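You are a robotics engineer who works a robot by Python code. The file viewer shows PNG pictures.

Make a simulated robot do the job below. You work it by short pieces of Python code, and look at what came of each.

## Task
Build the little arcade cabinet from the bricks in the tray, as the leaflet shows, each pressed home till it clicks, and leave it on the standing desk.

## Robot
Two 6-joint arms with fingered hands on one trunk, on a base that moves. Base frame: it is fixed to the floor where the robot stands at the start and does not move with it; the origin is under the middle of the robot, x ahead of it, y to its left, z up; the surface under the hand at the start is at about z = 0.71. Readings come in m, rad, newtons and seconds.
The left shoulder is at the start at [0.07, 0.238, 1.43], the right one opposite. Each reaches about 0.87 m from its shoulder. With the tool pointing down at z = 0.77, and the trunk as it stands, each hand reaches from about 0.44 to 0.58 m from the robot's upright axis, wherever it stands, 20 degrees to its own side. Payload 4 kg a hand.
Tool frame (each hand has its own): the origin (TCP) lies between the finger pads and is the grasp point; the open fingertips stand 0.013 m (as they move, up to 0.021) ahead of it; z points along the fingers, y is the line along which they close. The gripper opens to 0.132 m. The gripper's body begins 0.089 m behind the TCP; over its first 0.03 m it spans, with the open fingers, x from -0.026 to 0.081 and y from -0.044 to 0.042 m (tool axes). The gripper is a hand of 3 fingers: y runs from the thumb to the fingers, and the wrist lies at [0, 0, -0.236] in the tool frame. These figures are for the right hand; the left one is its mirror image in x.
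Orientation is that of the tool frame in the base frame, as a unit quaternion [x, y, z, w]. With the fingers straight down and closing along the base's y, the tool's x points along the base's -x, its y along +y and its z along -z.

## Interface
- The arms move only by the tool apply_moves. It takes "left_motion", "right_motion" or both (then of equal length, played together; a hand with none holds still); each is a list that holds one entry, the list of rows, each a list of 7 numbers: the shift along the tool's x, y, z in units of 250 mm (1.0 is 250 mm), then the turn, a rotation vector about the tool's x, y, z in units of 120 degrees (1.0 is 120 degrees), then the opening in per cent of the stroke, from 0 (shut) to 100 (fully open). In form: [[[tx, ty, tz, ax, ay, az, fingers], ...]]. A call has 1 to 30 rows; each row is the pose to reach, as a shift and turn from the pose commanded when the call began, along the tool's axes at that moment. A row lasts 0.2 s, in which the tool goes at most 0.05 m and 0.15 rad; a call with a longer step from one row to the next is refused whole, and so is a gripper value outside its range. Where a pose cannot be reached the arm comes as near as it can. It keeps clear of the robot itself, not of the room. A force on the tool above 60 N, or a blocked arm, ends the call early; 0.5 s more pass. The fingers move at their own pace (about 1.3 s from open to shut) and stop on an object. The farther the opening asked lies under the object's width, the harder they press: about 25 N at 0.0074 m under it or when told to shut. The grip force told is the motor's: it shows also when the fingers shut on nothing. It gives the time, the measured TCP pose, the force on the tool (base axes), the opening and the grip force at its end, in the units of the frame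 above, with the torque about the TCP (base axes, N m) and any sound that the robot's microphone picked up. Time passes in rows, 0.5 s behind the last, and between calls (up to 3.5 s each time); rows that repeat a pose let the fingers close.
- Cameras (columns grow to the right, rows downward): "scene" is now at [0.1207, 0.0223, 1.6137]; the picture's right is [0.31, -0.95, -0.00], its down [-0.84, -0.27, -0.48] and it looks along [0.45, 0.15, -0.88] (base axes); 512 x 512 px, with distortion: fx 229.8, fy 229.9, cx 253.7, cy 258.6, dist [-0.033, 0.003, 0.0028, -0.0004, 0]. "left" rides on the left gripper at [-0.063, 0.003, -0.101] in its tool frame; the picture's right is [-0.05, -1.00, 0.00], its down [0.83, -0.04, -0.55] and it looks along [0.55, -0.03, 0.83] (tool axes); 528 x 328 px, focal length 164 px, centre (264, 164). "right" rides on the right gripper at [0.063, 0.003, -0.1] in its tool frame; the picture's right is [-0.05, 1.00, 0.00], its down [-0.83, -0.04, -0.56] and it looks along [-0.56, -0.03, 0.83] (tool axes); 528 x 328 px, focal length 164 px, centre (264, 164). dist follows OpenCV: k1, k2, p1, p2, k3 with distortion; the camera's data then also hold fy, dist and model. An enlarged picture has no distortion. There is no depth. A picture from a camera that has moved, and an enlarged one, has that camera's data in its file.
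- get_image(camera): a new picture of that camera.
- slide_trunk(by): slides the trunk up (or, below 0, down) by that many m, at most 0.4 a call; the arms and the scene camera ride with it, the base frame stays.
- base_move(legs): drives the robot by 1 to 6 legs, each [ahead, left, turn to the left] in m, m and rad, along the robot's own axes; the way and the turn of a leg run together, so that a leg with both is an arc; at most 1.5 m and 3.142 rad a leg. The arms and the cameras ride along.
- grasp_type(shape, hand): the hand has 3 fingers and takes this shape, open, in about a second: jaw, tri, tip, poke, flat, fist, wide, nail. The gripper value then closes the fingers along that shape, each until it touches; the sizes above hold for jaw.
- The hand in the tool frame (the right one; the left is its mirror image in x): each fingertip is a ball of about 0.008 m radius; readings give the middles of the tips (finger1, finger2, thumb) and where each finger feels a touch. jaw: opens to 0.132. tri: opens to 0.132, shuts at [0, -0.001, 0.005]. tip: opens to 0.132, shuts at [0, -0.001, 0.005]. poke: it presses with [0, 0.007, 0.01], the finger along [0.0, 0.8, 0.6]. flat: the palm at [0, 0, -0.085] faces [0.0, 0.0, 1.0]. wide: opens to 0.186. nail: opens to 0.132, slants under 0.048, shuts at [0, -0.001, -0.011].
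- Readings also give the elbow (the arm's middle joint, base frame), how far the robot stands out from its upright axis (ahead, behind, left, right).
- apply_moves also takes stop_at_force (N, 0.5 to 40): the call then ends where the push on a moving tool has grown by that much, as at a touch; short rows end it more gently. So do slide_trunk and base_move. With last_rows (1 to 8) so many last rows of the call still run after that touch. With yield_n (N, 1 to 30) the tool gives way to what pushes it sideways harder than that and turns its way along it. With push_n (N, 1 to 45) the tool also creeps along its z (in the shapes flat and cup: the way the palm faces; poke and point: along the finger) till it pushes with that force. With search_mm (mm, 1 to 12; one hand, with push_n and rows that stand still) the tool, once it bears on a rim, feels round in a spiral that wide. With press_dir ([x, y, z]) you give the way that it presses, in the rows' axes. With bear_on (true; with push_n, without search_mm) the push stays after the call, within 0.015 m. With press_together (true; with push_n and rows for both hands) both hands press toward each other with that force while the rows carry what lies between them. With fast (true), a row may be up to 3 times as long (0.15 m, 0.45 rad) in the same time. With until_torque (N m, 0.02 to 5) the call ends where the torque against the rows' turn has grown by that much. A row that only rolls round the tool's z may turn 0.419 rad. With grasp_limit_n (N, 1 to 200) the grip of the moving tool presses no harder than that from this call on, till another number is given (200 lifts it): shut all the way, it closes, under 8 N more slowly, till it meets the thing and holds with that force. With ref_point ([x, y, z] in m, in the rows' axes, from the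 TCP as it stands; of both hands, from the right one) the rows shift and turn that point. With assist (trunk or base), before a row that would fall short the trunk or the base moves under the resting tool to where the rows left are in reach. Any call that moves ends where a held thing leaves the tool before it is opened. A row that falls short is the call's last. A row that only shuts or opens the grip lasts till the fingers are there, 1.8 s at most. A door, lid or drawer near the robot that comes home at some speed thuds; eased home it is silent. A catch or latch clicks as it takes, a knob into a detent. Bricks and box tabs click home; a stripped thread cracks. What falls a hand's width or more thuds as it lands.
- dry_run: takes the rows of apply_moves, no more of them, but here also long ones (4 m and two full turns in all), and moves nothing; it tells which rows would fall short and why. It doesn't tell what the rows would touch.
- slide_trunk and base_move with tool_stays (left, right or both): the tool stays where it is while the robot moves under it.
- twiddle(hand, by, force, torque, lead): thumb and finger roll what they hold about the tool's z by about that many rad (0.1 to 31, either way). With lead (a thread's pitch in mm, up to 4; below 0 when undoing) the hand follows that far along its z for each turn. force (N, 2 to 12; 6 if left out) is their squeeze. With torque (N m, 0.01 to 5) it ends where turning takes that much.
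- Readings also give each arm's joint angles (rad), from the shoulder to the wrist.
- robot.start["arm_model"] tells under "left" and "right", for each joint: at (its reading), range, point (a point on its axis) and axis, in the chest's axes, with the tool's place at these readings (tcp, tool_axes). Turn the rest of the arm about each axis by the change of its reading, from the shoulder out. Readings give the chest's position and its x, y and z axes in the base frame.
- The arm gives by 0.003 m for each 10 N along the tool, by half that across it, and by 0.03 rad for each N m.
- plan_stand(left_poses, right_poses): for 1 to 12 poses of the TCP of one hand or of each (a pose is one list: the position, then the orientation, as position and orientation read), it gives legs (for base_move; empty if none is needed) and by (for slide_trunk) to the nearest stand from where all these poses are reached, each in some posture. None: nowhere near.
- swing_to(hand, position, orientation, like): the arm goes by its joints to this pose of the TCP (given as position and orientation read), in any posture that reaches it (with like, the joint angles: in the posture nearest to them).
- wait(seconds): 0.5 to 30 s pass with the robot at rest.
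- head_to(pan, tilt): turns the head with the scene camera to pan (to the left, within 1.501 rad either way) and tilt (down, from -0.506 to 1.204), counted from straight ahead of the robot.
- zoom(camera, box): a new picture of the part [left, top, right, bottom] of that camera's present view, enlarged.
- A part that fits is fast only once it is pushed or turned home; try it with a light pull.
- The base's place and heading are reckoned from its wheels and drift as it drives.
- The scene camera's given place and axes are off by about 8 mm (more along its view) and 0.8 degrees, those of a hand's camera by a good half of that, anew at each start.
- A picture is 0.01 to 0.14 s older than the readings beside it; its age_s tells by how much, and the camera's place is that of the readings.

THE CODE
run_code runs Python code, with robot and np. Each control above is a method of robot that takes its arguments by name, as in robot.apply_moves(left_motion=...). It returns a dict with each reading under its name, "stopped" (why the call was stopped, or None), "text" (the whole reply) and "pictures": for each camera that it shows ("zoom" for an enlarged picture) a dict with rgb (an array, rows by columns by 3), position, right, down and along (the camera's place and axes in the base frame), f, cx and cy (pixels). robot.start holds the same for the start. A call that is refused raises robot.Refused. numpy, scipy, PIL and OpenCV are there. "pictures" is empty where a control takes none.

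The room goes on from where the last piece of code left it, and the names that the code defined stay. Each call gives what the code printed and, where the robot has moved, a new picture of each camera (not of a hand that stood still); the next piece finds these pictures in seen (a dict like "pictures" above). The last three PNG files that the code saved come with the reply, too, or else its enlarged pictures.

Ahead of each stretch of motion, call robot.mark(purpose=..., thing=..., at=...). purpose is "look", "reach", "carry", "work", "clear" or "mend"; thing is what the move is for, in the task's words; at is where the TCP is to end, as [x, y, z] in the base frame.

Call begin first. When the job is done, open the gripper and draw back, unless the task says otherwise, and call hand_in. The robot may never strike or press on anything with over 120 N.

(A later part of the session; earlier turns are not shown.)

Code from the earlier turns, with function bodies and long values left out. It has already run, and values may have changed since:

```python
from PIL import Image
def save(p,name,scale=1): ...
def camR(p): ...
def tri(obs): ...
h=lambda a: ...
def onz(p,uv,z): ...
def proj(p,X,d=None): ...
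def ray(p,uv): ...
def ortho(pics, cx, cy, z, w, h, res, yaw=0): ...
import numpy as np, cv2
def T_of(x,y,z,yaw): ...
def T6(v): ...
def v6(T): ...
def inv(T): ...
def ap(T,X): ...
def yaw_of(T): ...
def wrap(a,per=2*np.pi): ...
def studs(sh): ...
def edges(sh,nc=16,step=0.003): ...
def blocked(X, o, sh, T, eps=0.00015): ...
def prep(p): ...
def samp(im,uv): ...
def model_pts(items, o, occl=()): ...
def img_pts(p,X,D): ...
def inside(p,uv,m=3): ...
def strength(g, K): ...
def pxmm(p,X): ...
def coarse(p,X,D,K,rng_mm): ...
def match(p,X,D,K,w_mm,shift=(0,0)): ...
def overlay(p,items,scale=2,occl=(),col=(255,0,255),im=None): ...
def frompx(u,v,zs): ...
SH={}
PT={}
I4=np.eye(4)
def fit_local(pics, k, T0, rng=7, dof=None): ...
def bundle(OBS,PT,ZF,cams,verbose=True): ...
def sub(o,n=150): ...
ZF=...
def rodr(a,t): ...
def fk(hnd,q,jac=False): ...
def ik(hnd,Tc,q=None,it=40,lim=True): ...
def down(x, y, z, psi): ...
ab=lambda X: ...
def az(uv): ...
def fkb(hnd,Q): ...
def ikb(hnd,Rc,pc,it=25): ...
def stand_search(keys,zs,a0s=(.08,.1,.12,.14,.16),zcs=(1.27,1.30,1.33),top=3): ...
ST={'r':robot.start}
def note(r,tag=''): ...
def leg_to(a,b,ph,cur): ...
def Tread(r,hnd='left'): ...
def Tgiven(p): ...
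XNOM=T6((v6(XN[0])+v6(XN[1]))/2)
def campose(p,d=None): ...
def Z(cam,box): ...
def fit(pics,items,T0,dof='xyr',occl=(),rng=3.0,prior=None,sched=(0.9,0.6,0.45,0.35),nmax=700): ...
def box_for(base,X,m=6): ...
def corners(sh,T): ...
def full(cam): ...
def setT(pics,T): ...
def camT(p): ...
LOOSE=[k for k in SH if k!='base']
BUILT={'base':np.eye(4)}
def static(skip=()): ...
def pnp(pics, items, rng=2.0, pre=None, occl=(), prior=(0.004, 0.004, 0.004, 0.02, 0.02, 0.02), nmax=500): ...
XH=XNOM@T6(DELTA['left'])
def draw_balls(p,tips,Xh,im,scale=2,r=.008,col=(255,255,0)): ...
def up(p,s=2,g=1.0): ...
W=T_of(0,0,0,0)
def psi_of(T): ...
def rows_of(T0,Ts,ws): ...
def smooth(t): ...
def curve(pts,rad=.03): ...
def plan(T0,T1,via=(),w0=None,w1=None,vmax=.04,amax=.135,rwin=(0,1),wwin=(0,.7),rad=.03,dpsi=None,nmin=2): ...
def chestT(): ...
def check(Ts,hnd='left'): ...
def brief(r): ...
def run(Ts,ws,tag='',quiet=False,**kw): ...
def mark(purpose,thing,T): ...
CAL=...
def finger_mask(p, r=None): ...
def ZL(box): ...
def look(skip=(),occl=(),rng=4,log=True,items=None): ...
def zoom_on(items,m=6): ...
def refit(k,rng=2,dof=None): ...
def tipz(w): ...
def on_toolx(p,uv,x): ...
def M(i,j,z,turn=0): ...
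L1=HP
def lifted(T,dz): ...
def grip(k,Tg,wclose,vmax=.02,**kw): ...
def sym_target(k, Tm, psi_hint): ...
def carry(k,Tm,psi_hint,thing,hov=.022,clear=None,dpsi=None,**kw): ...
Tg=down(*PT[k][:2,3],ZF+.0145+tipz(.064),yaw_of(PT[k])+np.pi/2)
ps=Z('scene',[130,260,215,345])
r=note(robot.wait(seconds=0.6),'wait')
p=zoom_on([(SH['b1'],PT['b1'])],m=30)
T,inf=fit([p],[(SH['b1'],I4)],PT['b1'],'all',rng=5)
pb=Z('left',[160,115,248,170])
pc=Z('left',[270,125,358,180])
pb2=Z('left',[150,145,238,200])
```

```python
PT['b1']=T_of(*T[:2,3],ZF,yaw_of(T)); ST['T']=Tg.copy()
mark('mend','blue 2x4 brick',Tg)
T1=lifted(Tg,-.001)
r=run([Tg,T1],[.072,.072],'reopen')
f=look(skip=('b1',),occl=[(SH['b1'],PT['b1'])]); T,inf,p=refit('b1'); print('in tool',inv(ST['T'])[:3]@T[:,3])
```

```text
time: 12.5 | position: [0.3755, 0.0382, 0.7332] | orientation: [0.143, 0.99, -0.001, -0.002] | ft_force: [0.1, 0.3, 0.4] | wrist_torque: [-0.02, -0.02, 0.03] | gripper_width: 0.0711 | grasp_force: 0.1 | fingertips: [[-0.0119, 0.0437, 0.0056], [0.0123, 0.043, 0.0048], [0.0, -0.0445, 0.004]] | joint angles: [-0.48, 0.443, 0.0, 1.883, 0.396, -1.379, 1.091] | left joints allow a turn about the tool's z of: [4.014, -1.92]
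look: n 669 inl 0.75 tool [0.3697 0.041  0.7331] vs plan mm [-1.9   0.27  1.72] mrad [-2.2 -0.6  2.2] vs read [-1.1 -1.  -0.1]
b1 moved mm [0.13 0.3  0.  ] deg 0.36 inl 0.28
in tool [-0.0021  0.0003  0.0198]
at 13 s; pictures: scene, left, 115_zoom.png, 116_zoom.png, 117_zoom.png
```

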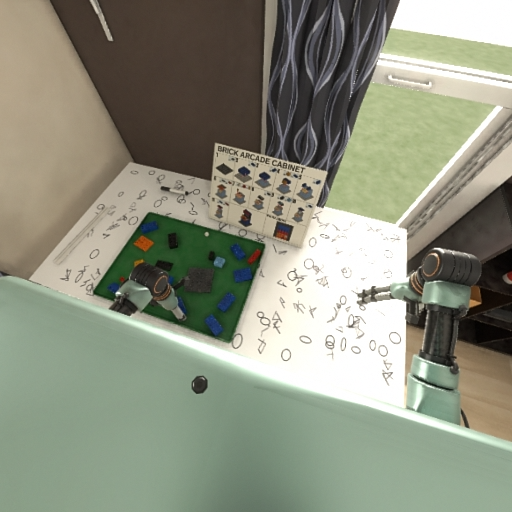

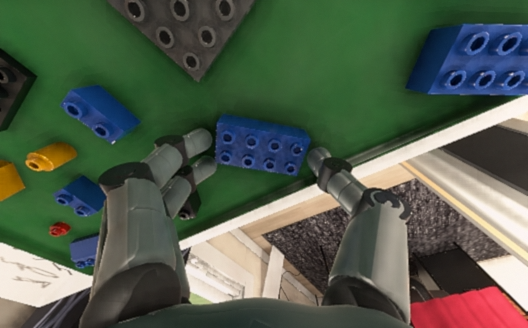

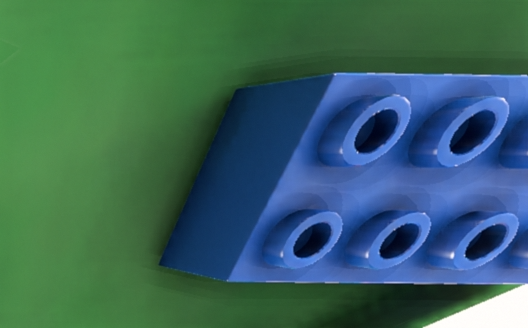

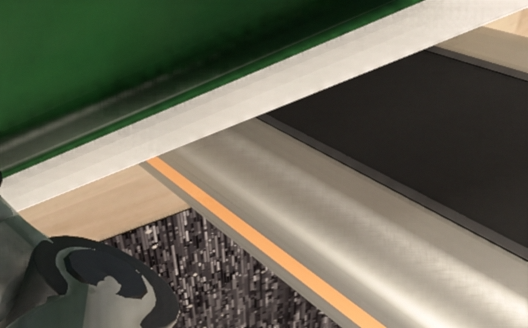

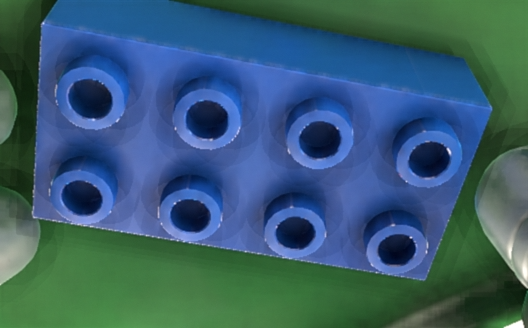

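```python
def refit(k,rng=2,dof=None,yaws=(0,),m=8):
    p=zoom_on([(SH[k],PT[k])],m=m); best=None
    for a in yaws:
        T,inf=fit([p],[(SH[k],I4)],PT[k]@T_of(0,0,0,np.radians(a)),dof or ('xy' if SH[k][3]=='round' else 'xyr'),rng=rng,occl=near(k))
        if best is None or inf['inl']>best[1]['inl']: best=(T,inf)
    T,inf=best
    print(k,'moved mm',((T-PT[k])[:3,3]*1000).round(2),'deg %.2f'%np.degrees(wrap(yaw_of(T)-yaw_of(PT[k]))),'inl %.2f'%inf['inl']); return T,inf,p
def near(k): return [(sh,T) for sh,T in static((k,)) if np.linalg.norm(T[:2,3]-PT[k][:2,3])<.13]
T,inf,p=refit('b1',rng=4,yaws=(-12,-8,-4,0,4,8),m=14); PT['b1']=T
print('in tool',inv(ST['T'])[:3]@T[:,3])
Image.fromarray(draw_balls(p,np.array(ST['r']['left_fingertips']),XH,overlay(p,[(SH['b1'],T)]))).save('a.png')
for c in CAL[2:]:
    print(((c['Tc']@inv(XH))[:3,3]-(W@c['Tr'])[:3,3])*1000,((c['Tc']@inv(XH))[:3,3]-(W@c['Tg']@inv(XNOM))[:3,3])*1000)
```

```text
b1 moved mm [3.99 0.18 0.  ] deg -8.30 inl 0.81
in tool [-0.0059  0.0013  0.0198]
[-0.7772 -0.1803 -0.4836] [-1.2062 -1.6128 -1.5067]
[-1.0593 -0.9927 -0.0528] [-0.8066 -1.0484 -1.1532]
at 13 s; pictures: a.png
```

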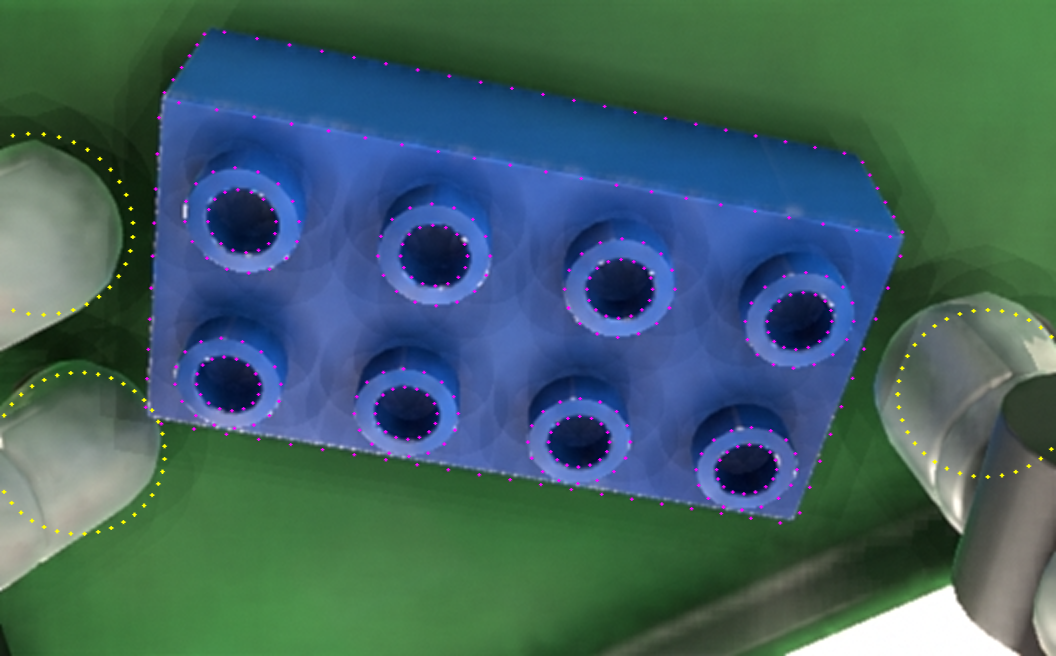

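```python
k='b1'; Tg=down(*PT[k][:2,3],ZF+.013+tipz(.064),yaw_of(PT[k])+np.pi/2)
Ts,ws=plan(ST['T'],Tg,nmin=3); ws=[.077]*len(Ts)
r=run(Ts,ws,'centre')
f=look(skip=('b1',),occl=[(SH['b1'],PT['b1'])]); T,inf,p=refit('b1',m=20); PT[k]=T; print('in tool',inv(ST['T'])[:3]@T[:,3])
Image.fromarray(draw_balls(p,np.array(ST['r']['left_fingertips']),XH,overlay(p,[(SH['b1'],T)]))).save('a.png')
```

```text
time: 13.6 | position: [0.38, 0.0366, 0.731] | orientation: [0.214, 0.977, 0.0, 0.0] | ft_force: [-0.3, 0.3, 0.1] | wrist_torque: [-0.02, -0.03, 0.02] | gripper_width: 0.0757 | grasp_force: 0.1 | fingertips: [[-0.0117, 0.0463, 0.0052], [0.0117, 0.0467, 0.005], [-0.0004, -0.0469, 0.0048]] | joint angles: [-0.459, 0.421, 0.0, 1.866, 0.379, -1.386, 0.935] | left joints allow a turn about the tool's z of: [3.84, -1.92]
look: n 774 inl 0.78 tool [0.3755 0.0401 0.7305] vs plan mm [-0.15 -0.41 -0.39] mrad [-0.9 -1.  -0.2] vs read [ 0.3 -0.3 -0.5]
b1 moved mm [0.02 0.04 0.  ] deg -0.05 inl 0.86
in tool [0.0001 0.0005 0.0172]
at 14 s; pictures: scene, left, a.png
```

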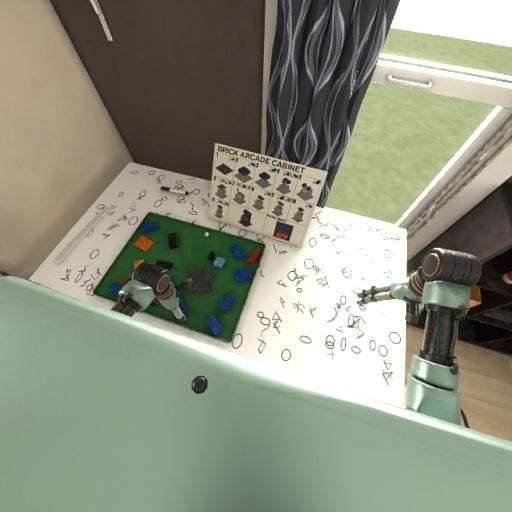

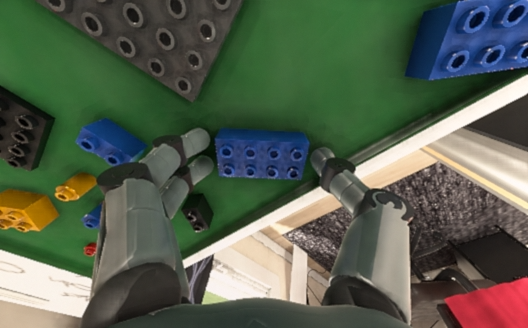

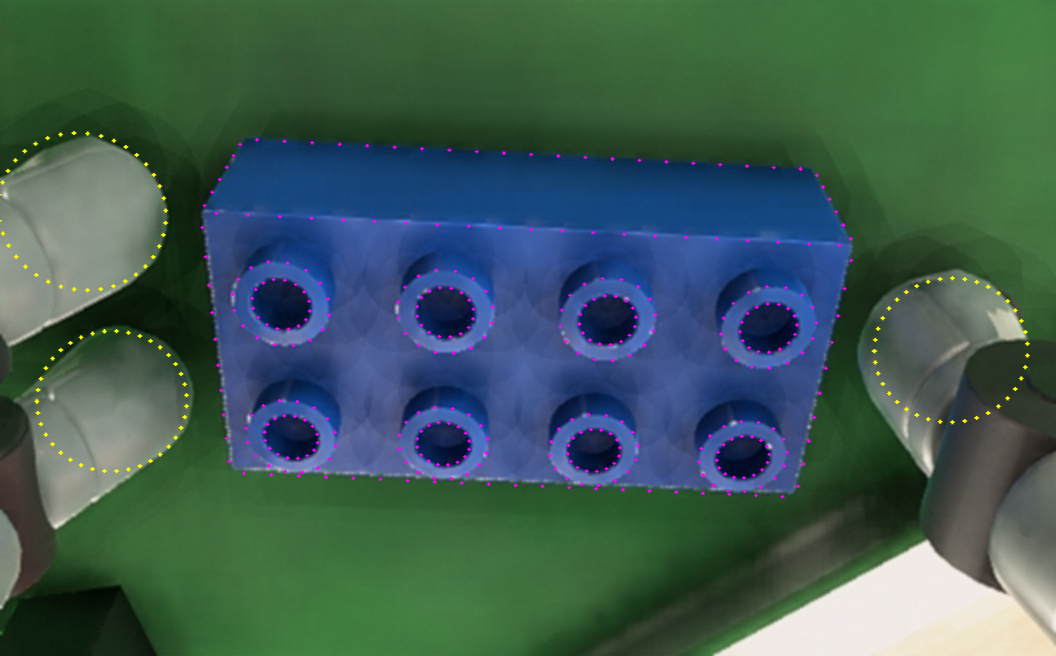

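```python
r=run([ST['T']],[0.],'shut b1',grasp_limit_n=15)
f=look(skip=('b1',),occl=[(SH['b1'],PT['b1'])],log=False); T,inf,p=refit('b1',m=20,dof='all'); print('in tool',inv(ST['T'])[:3]@T[:,3],v6(inv(PT['b1'])@T)*1000)
Image.fromarray(draw_balls(p,np.array(ST['r']['left_fingertips']),XH,overlay(p,[(SH['b1'],T)]))).save('a.png')
```

```text
time: 14.9 | position: [0.3827, 0.0376, 0.7336] | orientation: [0.213, 0.977, 0.001, 0.0] | ft_force: [0.4, 2.6, 6.6] | mean force: [-0.14, 0.57, 1.98] | wrist_torque: [0.02, -0.06, 0.04] | gripper_width: 0.0554 | grasp_force: 0.0 | fingertips: [[-0.012, 0.0355, 0.0044], [0.012, 0.0367, 0.0061], [0.0001, -0.0373, 0.0038]] | touch: [[-0.0115, 0.0319, 0.0046], [0.012, 0.032, 0.0065], [0.0003, -0.0319, 0.0037]] | joint angles: [-0.456, 0.424, 0.0, 1.871, 0.38, -1.391, 0.939] | left joints allow a turn about the tool's z of: [3.84, -1.92]
look: n 837 inl 0.80 tool [0.3769 0.0408 0.7328] vs plan mm [1.43 0.69 2.26] mrad [0.7 0.6 0. ] vs read [-1.  -0.6 -0.8]
b1 moved mm [0.73 1.18 0.03] deg 0.06 inl 0.88
in tool [0.0009 0.0006 0.0194] [-1.375   0.1708  0.0322  7.1501  1.5246  1.0916]
at 15 s; pictures: scene, left, a.png
```

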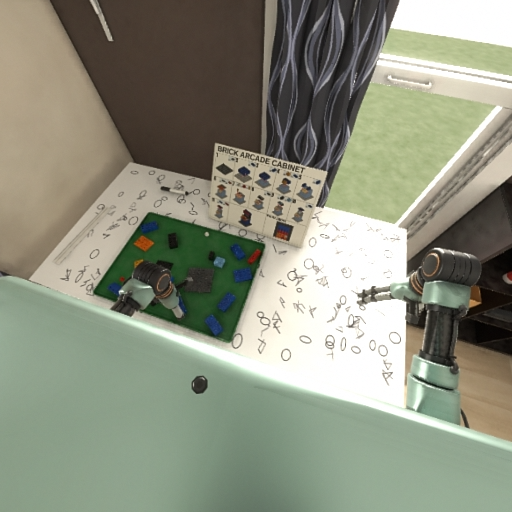

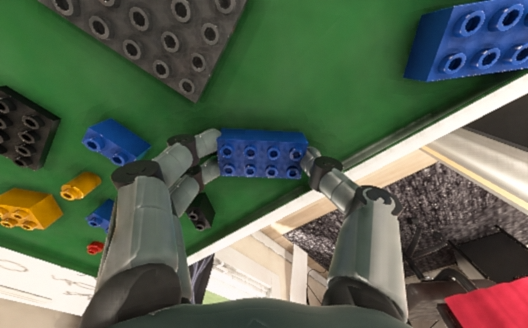

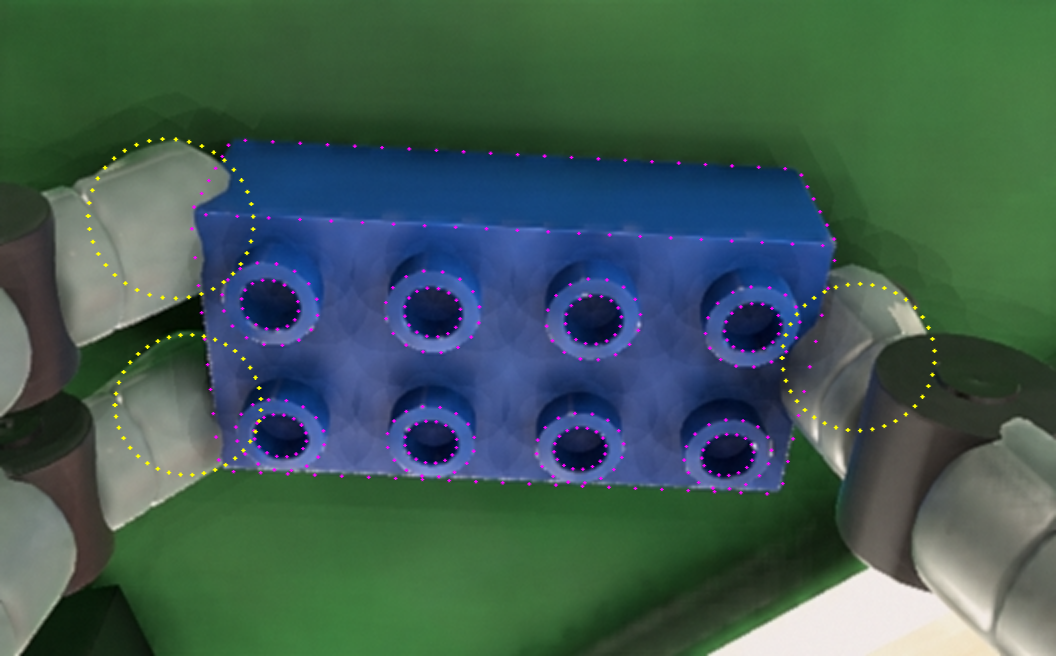

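```python
ST['H']=inv(ST['T'])@T; ST['held']='b1'; LOOSE.remove('b1')
def held_fit(rng=3,dof='all',m=12,occl=(),yaws=(0,),prior=(.003,.003,.003,.08,.08,.08)):
    k=ST['held']; T0=ST['T']@ST['H']; p=zoom_on([(SH[k],T0)],m=m); best=None
    if SH[k][3]=='round' and dof=='all': dof='xyzt'
    for a in yaws:
        T,inf=fit([p],[(SH[k],I4)],T0@T_of(0,0,0,np.radians(a)),dof,rng=rng,prior=list(prior),occl=occl)
        if best is None or inf['inl']>best[1]['inl']: best=(T,inf)
    T,inf=best; H=inv(ST['T'])@T; d=v6(H@inv(ST['H'])); up_=T[:3,2]
    print('held',k,'in tool mm',(H[:3,3]*1000).round(2),'change',((H-ST['H'])[:3,3]*1000).round(2),'mrad',(d[3:]*1000).round(0),'up',up_[:2].round(3),'inl %.2f'%inf['inl'],'sd',(inf['sd']*1000).round(2))
    ST['H']=H; ST['hp']=p; return T,inf,p
mark('carry','blue 2x4 brick',PT['base']@M(2.5,1.5,L1+.018))
ST['T']=Tg.copy()
Ts,ws=plan(ST['T'],lifted(Tg,.016),vmax=.008); r=run(Ts,ws,'lift')
f=look(occl=[(SH['b1'],ST['T']@ST['H'])]); T,inf,p=held_fit()
Image.fromarray(draw_balls(p,np.array(ST['r']['left_fingertips']),XH,overlay(p,[(SH['b1'],T)]))).save('a.png')
```

```text
time: 16.0 | position: [0.3815, 0.0375, 0.7474] | orientation: [0.213, 0.977, 0.0, -0.001] | ft_force: [-0.9, 1.0, 1.7] | wrist_torque: [0.0, -0.07, 0.03] | gripper_width: 0.0485 | grasp_force: 0.1 | fingertips: [[-0.0116, 0.0247, 0.0043], [0.0119, 0.0229, 0.0045], [-0.0006, -0.0425, 0.0048]] | joint angles: [-0.469, 0.456, 0.0, 1.922, 0.407, -1.424, 0.97] | left joints allow a turn about the tool's z of: [3.84, -1.92]
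look: n 1114 inl 0.83 tool [0.3762 0.041  0.7473] vs plan mm [0.57 0.49 0.35] mrad [-2.1  0.9  1.2] vs read [-0.5 -0.3 -0.1]
held b1 in tool mm [-1.06  3.48 21.65] change [-1.94  2.85  2.22] mrad [ -2. -10.  -8.] up [-0.016  0.006] inl 0.17 sd [ 0.1   0.26  0.44 10.92 11.4   7.04]
at 16 s; pictures: scene, left, a.png
```

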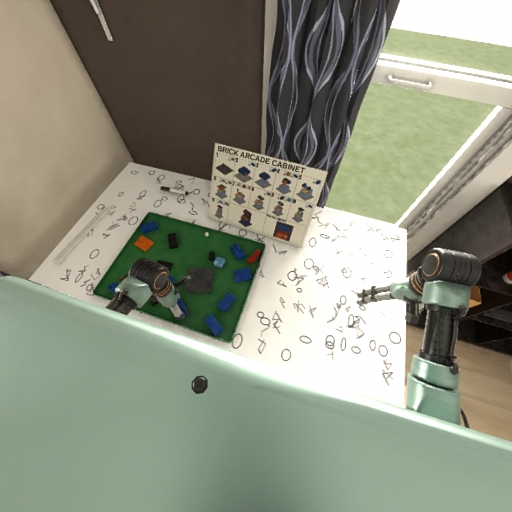

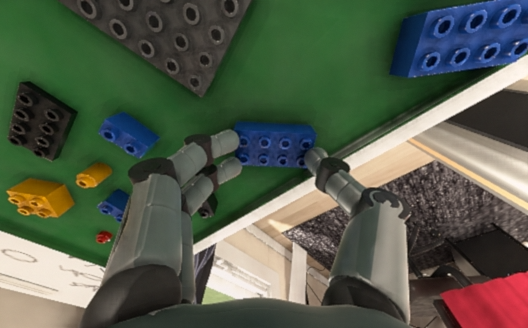

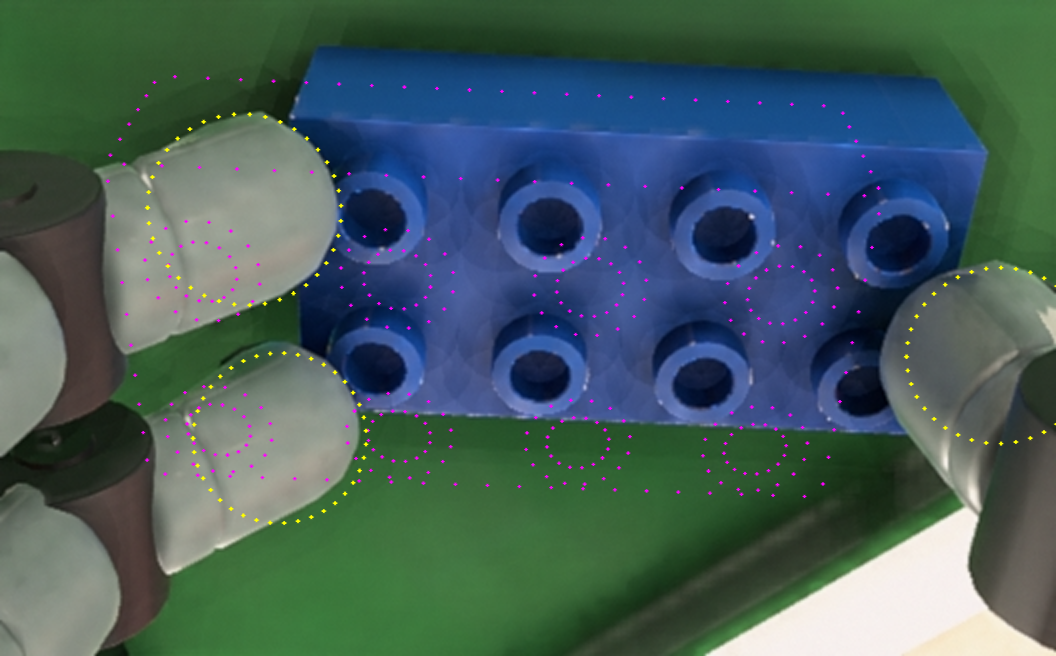

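```python
LOOSE.append('b1'); ST['held']=None
PT['b1']=PT['b1']@T_of(0.008,0,0,0)
T,inf,p=refit('b1',rng=6,yaws=(-4,0,4),m=14); PT['b1']=T
print('in tool',inv(ST['T'])[:3]@T[:,3])
print('first try: finger DIP',on_toolx(pb,h((240,280)),-.022),'thumb DIP',on_toolx(pc,h((700,444)),-.011))
Image.fromarray(draw_balls(p,np.array(ST['r']['left_fingertips']),XH,overlay(p,[(SH['b1'],T)]))).save('a.png')
```

```text
b1 moved mm [ 0.04 -0.78  0.  ] deg 0.19 inl 0.84
in tool [-0.     -0.0093  0.034 ]
first try: finger DIP [-0.022   0.0475 -0.0168] thumb DIP [-0.011  -0.0404 -0.0169]
at 16 s; pictures: a.png
```

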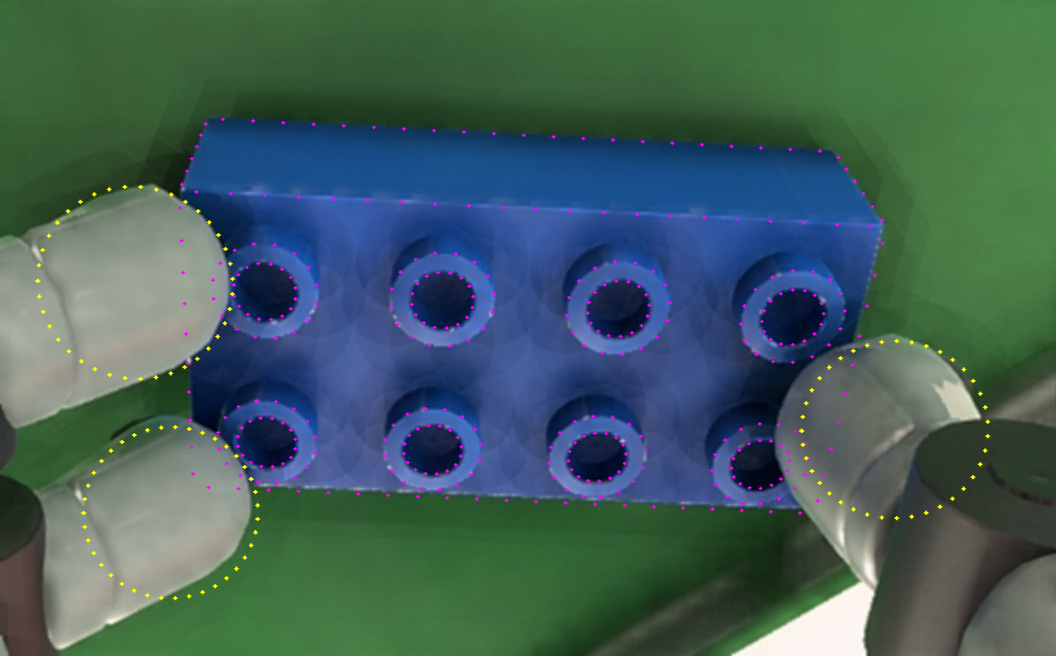

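```python
k='b1'; Tg=down(*PT[k][:2,3],ZF+.0152,yaw_of(PT[k])+np.pi/2); T0=ST['T'].copy()
mark('mend','blue 2x4 brick',Tg)
Ts,ws=plan(T0,Tg,via=[[*Tg[:2,3],T0[2,3]]],vmax=.009,rad=.008); Ts=[T0]+Ts; ws=[.077]*len(Ts)
r=run(Ts,ws,'down again')
f=look(skip=('b1',),occl=[(SH['b1'],PT['b1'])]); T,inf,p=refit('b1',m=20); PT[k]=T; print('in tool',inv(ST['T'])[:3]@T[:,3])
Image.fromarray(draw_balls(p,np.array(ST['r']['left_fingertips']),XH,overlay(p,[(SH['b1'],T)]))).save('a.png')
```

```text
time: 17.7 | position: [0.3784, 0.0277, 0.7289] | orientation: [0.213, 0.977, 0.001, 0.0] | ft_force: [0.6, -1.1, 1.6] | wrist_torque: [0.03, -0.02, -0.02] | gripper_width: 0.0771 | grasp_force: 0.0 | fingertips: [[-0.0121, 0.0455, 0.0052], [0.0118, 0.0465, 0.0056], [0.0, -0.0477, 0.0041]] | joint angles: [-0.473, 0.394, 0.0, 1.88, 0.353, -1.386, 0.935] | left joints allow a turn about the tool's z of: [3.84, -1.92]
look: n 735 inl 0.79 tool [0.3727 0.0313 0.7292] vs plan mm [ 0.36 -1.25  0.63] mrad [-0.9  0.5 -1.9] vs read [-0.9 -0.2  0.3]
b1 moved mm [-0.43 -1.51  0.  ] deg 0.23 inl 0.84
in tool [ 0.0006 -0.0006  0.0158]
at 18 s; pictures: scene, left, a.png
```

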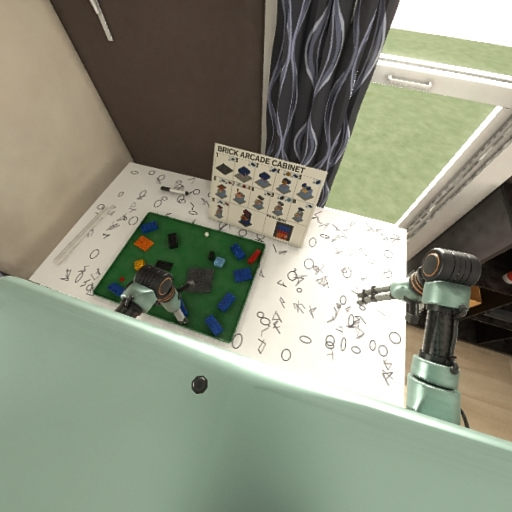

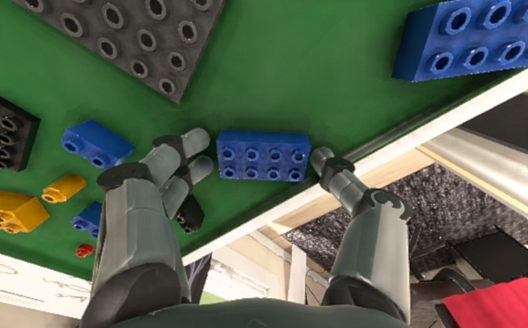

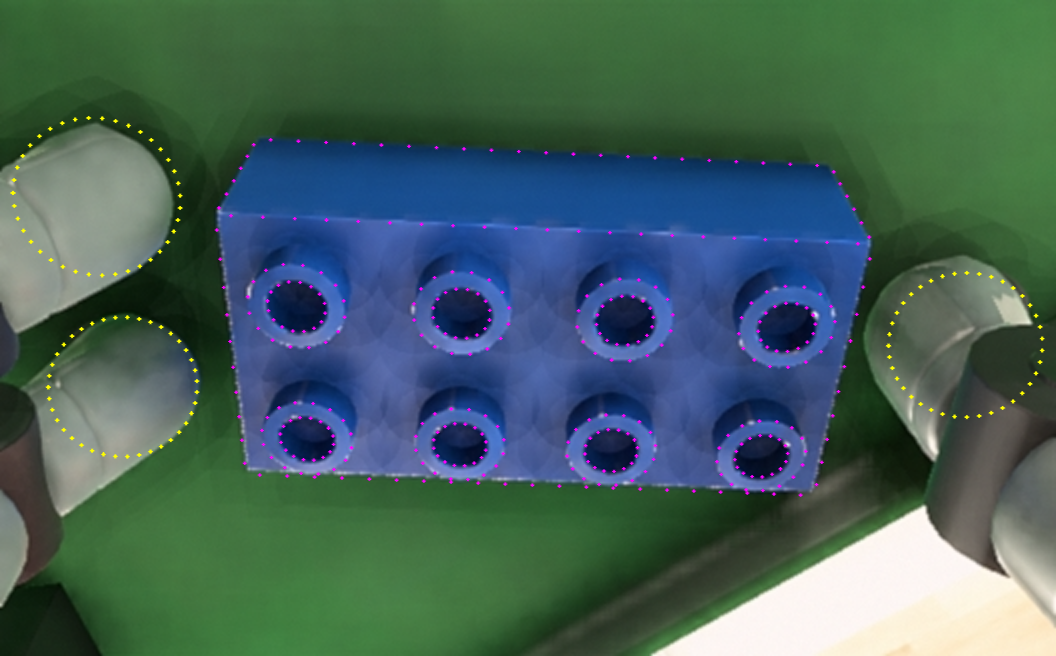

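```python
r=run([ST['T']],[0.],'shut b1',grasp_limit_n=6)
f=look(skip=('b1',),occl=[(SH['b1'],PT['b1'])],log=False); T,inf,p=refit('b1',m=20,dof='all'); print('in tool',inv(ST['T'])[:3]@T[:,3],v6(inv(PT['b1'])@T)*1000)
r=note(robot.wait(seconds=0.5),'wait'); brief(r)
f=look(skip=('b1',),occl=[(SH['b1'],PT['b1'])],log=False); T,inf,p=refit('b1',m=20,dof='all'); print('in tool',inv(ST['T'])[:3]@T[:,3],v6(inv(PT['b1'])@T)*1000)
Image.fromarray(draw_balls(p,np.array(ST['r']['left_fingertips']),XH,overlay(p,[(SH['b1'],T)]))).save('a.png')
```

```text
time: 18.8 | position: [0.3774, 0.0284, 0.731] | orientation: [0.214, 0.977, 0.002, -0.001] | ft_force: [-0.2, 0.7, 6.8] | mean force: [-0.12, 0.47, 2.7] | wrist_torque: [-0.02, -0.04, 0.03] | gripper_width: 0.0579 | grasp_force: 0.1 | fingertips: [[-0.0114, 0.0372, 0.0049], [0.0117, 0.0367, 0.0049], [-0.0003, -0.0383, 0.0056]] | joint angles: [-0.475, 0.394, 0.0, 1.881, 0.349, -1.386, 0.935] | left joints allow a turn about the tool's z of: [3.84, -1.92]
look: n 758 inl 0.78 tool [0.3723 0.0307 0.7294] vs plan mm [-0.39 -0.6   0.24] mrad [ 2.2 -0.7 -0.3] vs read [-0.3 -1.5 -1.6]
b1 moved mm [ 0.15 -0.13  0.03] deg -0.14 inl 0.87
in tool [0.0003 0.0001 0.016 ] [ 0.0597  0.1935  0.0313  6.2891  1.3006 -2.4556]
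time: 19.3 | position: [0.3784, 0.0288, 0.7305] | orientation: [0.214, 0.977, 0.002, -0.001] | ft_force: [0.0, 1.5, 9.8] | mean force: [-0.03, 1.17, 6.25] | wrist_torque: [0.11, -0.06, 0.05] | gripper_width: 0.0569 | grasp_force: 0.0 | fingertips: [[-0.0114, 0.0355, 0.0063], [0.0118, 0.0342, 0.0064], [0.0003, -0.0401, 0.0054]] | joint angles: [-0.475, 0.396, 0.0, 1.883, 0.349, -1.388, 0.937]
look: n 783 inl 0.78 tool [0.3728 0.0314 0.7302] vs plan mm [0.46 0.72 0.78] mrad [ 1.1 -1.1  0.1] vs read [-0.8 -1.2 -0.3]
b1 moved mm [ 0.06 -0.57  0.05] deg -0.20 inl 0.87
in tool [ 0.0003 -0.0012  0.0168] [ 0.4945  0.2838  0.0499  5.962   4.1579 -3.4653]
at 19 s; pictures: scene, left, a.png
```

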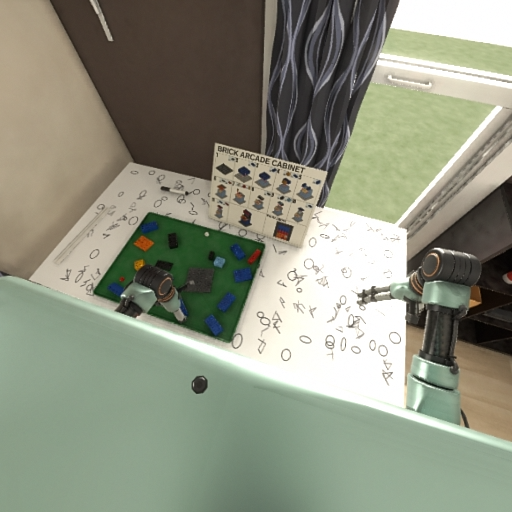

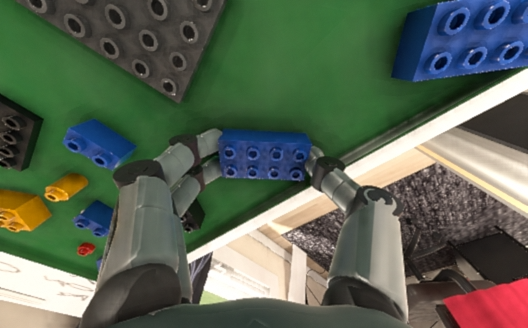

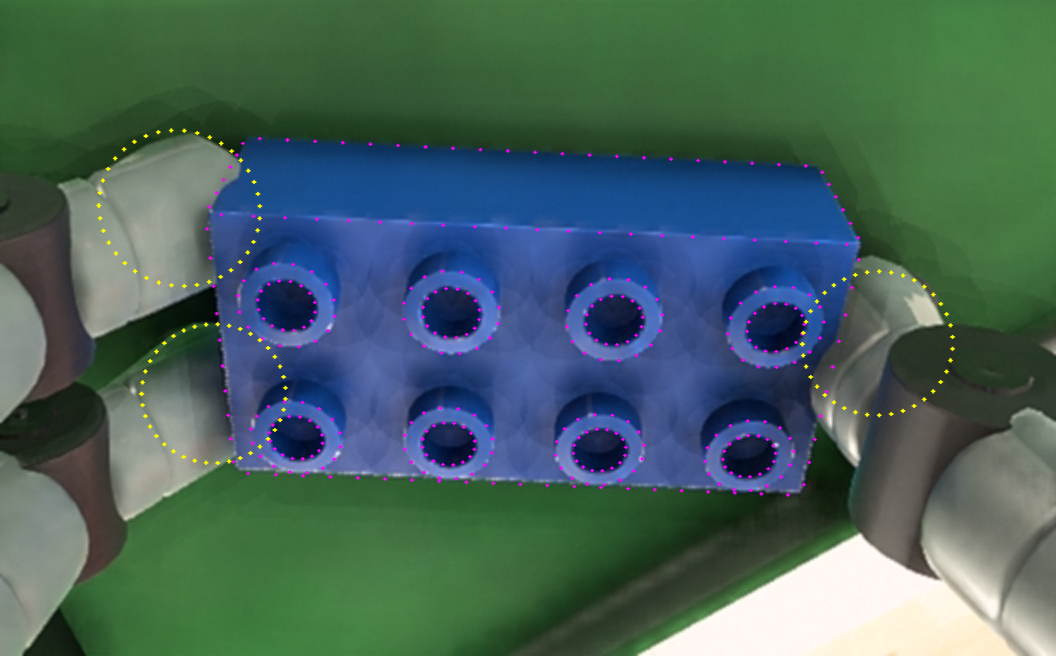

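```python
r=run([ST['T']]*3,[.044]*3,'squeeze b1',grasp_limit_n=200)
f=look(skip=('b1',),occl=[(SH['b1'],PT['b1'])],log=False); T,inf,p=refit('b1',m=20,dof='all',rng=4); print('in tool',inv(ST['T'])[:3]@T[:,3],v6(inv(PT['b1'])@T)*1000)
Image.fromarray(draw_balls(p,np.array(ST['r']['left_fingertips']),XH,overlay(p,[(SH['b1'],T)]))).save('a.png')
```

```text
time: 20.4 | position: [0.3787, 0.0276, 0.7312] | orientation: [0.214, 0.977, 0.003, -0.001] | ft_force: [0.3, 2.9, 9.1] | mean force: [0.04, 2.04, 6.94] | wrist_torque: [0.13, -0.04, 0.05] | gripper_width: 0.0517 | grasp_force: 25.3 | fingertips: [[-0.0115, 0.0333, 0.0053], [0.0123, 0.0332, 0.006], [-0.0002, -0.0355, 0.0047]] | touch: [[-0.0117, 0.0311, 0.0047], [0.0119, 0.0316, 0.0049], [0.0, -0.0326, 0.0043]] | joint angles: [-0.478, 0.396, 0.0, 1.887, 0.349, -1.388, 0.939] | left joints allow a turn about the tool's z of: [3.84, -1.92]
look: n 798 inl 0.79 tool [0.3723 0.0311 0.7308] vs plan mm [-0.52 -0.31  0.61] mrad [ 1.3 -0.5  0.6] vs read [-1.7 -0.3 -0.4]
b1 moved mm [ 0.17 -0.28 -0.08] deg 0.04 inl 0.90
in tool [-0.     -0.0005  0.0175] [ 0.1848  0.2689 -0.0763  7.9779  0.4441  0.6946]
at 20 s; pictures: scene, left, a.png
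```

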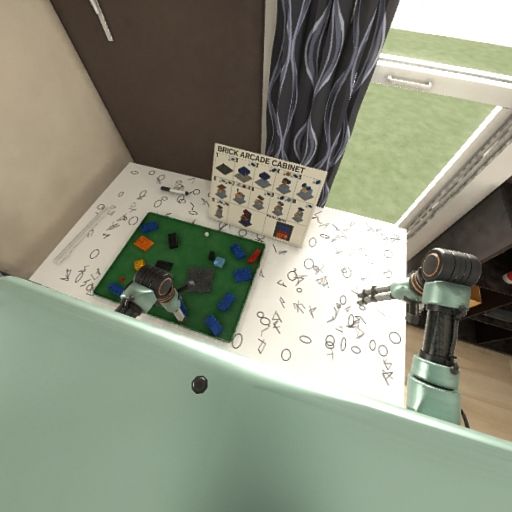

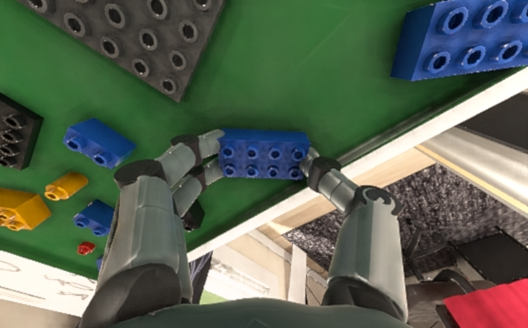

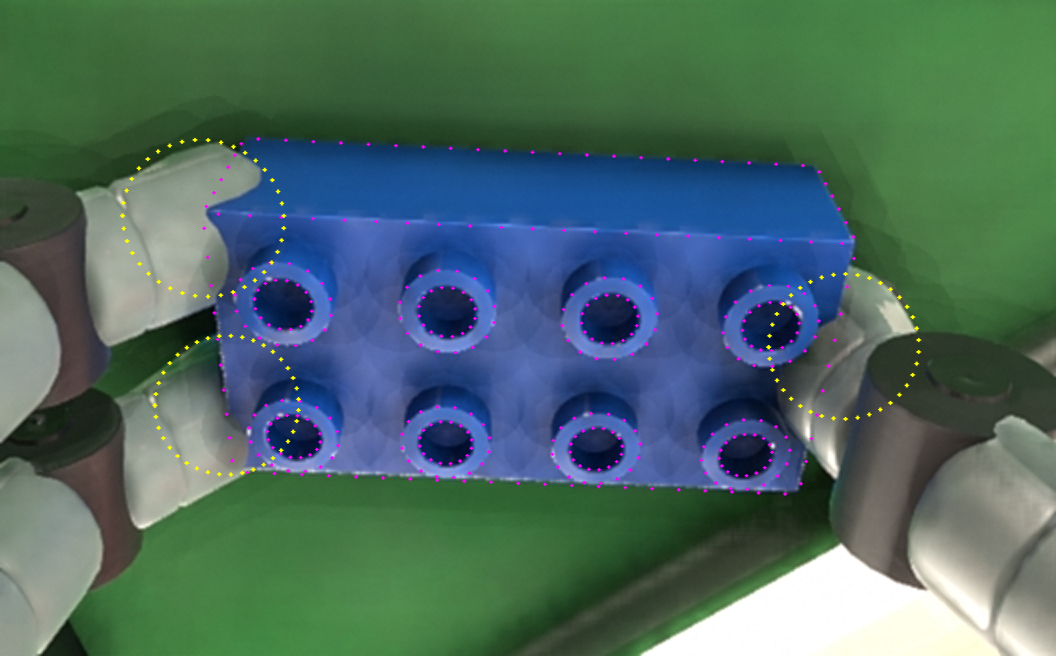

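```python
ST['H']=inv(ST['T'])@T; ST['held']='b1'; LOOSE.remove('b1'); PT['b1']=T_of(*T[:2,3],ZF,yaw_of(T))
mark('carry','blue 2x4 brick',PT['base']@M(2.5,1.5,L1+.018))
Ts,ws=plan(ST['T'],lifted(ST['T'],.012),vmax=.008); r=run(Ts,ws,'lift')
f=look(occl=[(SH['b1'],ST['T']@ST['H'])]); T,inf,p=held_fit(rng=6,m=20); print(T[2,3]-ZF)
Image.fromarray(draw_balls(p,np.array(ST['r']['left_fingertips']),XH,overlay(p,[(SH['b1'],T)]))).save('a.png')
```

```text
time: 21.4 | position: [0.3759, 0.0274, 0.7393] | orientation: [0.214, 0.977, 0.001, -0.002] | ft_force: [0.1, 1.0, 0.4] | wrist_torque: [-0.01, -0.02, 0.0] | gripper_width: 0.0511 | grasp_force: 24.5 | fingertips: [[-0.0115, 0.032, 0.0045], [0.0123, 0.032, 0.0045], [-0.0002, -0.0355, 0.0047]] | touch: [[-0.0119, 0.0299, 0.0056], [0.0119, 0.0301, 0.0048], [0.0, -0.0329, 0.0048]] | joint angles: [-0.489, 0.415, 0.0, 1.92, 0.365, -1.407, 0.956] | left joints allow a turn about the tool's z of: [3.84, -1.92]
look: n 907 inl 0.79 tool [0.3707 0.0302 0.7392] vs plan mm [-1.56 -0.86 -3.53] mrad [-3.8  1.1 -0.2] vs read [-0.4 -1.  -0.1]
held b1 in tool mm [-0.02 -0.82 17.92] change [-0.01 -0.35  0.4 ] mrad [6. 1. 7.] up [-0.003  0.012] inl 0.88 sd [0.02 0.08 0.12 3.27 4.06 2.26]
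0.007992080909952959
at 21 s; pictures: scene, left, a.png
```

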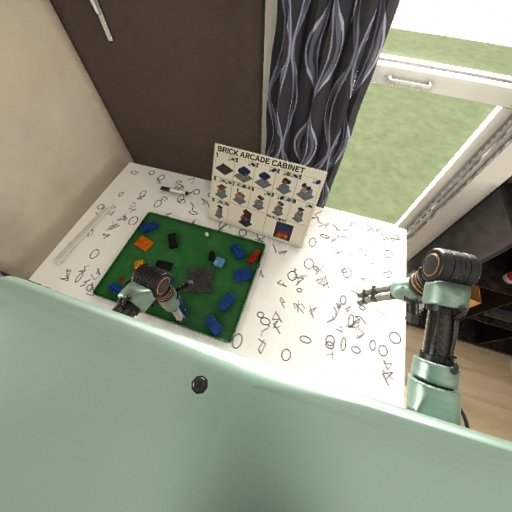

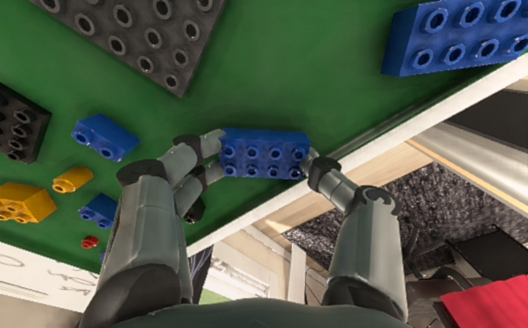

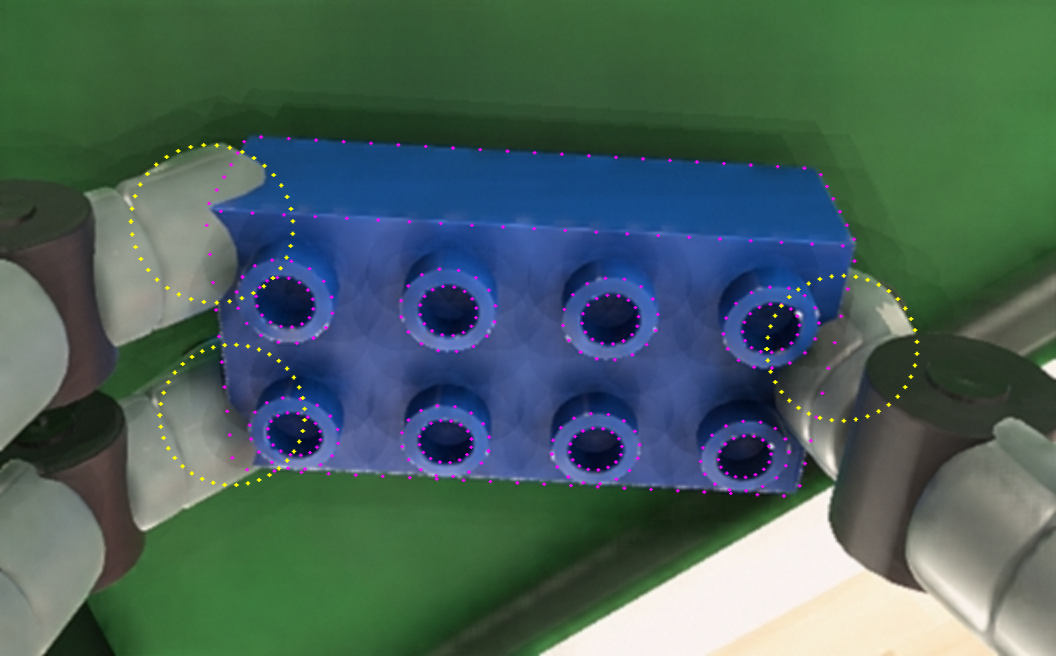

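```python
PSU=yaw_of(PT['base'])+np.pi/2
def level(T):
    return T
r=carry('b1',M(2.5,1.5,L1),PSU,'blue 2x4 brick',hov=.014,clear=.772)
def at_hover(rng=3,show=True):
    k=ST['held']; f=look(occl=[(SH[k],ST['T']@ST['H'])]); T,inf,p=held_fit(rng=rng)
    items=[(SH[q],Tq) for q,Tq in BUILT.items()]
    pb=zoom_on([(sh,PT['base']@Tq) for sh,Tq in items],m=3)
    Tb,ib=fit([pb],items,PT['base'],'xyr',rng=2,occl=[(SH[k],T)])
    print('model moved mm',((Tb-PT['base'])[:3,3]*1000).round(2),'deg %.2f'%np.degrees(wrap(yaw_of(Tb)-yaw_of(PT['base']))),'inl %.2f'%ib['inl'])
    if ib['inl']>.3: PT['base']=Tb
    e=v6(inv(ST['Tm'])@inv(PT['base'])@T); print('piece vs target: mm',(e[:3]*1000).round(2),'mrad',(e[3:]*1000).round(0))
    if show: Image.fromarray(overlay(pb,[(sh,PT['base']@Tq) for sh,Tq in items]+[(SH[k],T)],im=up(pb,2,.75))).save('a.png')
    return e
e=at_hover()
```

```text
time: 24.1 | position: [0.4865, 0.046, 0.7535] | orientation: [-0.277, 0.961, 0.007, -0.006] | ft_force: [0.5, 0.0, -0.5] | wrist_torque: [-0.02, 0.0, 0.0] | gripper_width: 0.0511 | grasp_force: 24.3 | fingertips: [[-0.0115, 0.032, 0.0045], [0.0123, 0.032, 0.0045], [-0.0002, -0.0355, 0.0047]] | touch: [[-0.0118, 0.0301, 0.0053], [0.0114, 0.0296, 0.0041], [0.0, -0.0337, 0.004]] | joint angles: [-0.129, 0.257, 0.0, 1.71, 0.241, -1.587, 1.841] | left joints allow a turn about the tool's z of: [4.712, -1.047]
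look: n 988 inl 0.31 tool [0.4806 0.0507 0.7503] vs plan mm [ 1.27  4.04 -1.38] mrad [-11.5  -1.3   0.8] vs read [-1.1  0.9 -3.2]
held b1 in tool mm [-0.01 -0.8  17.99] change [0.01 0.02 0.06] mrad [-0.  0. -0.] up [-0.001  0.012] inl 0.86 sd [0.02 0.08 0.12 2.92 3.62 2.03]
model moved mm [-0.26 -0.35  0.  ] deg 0.11 inl 0.26
piece vs target: mm [-2.56  3.13 12.57] mrad [ -5. -10.   1.]
at 24 s; pictures: scene, left, a.png
```

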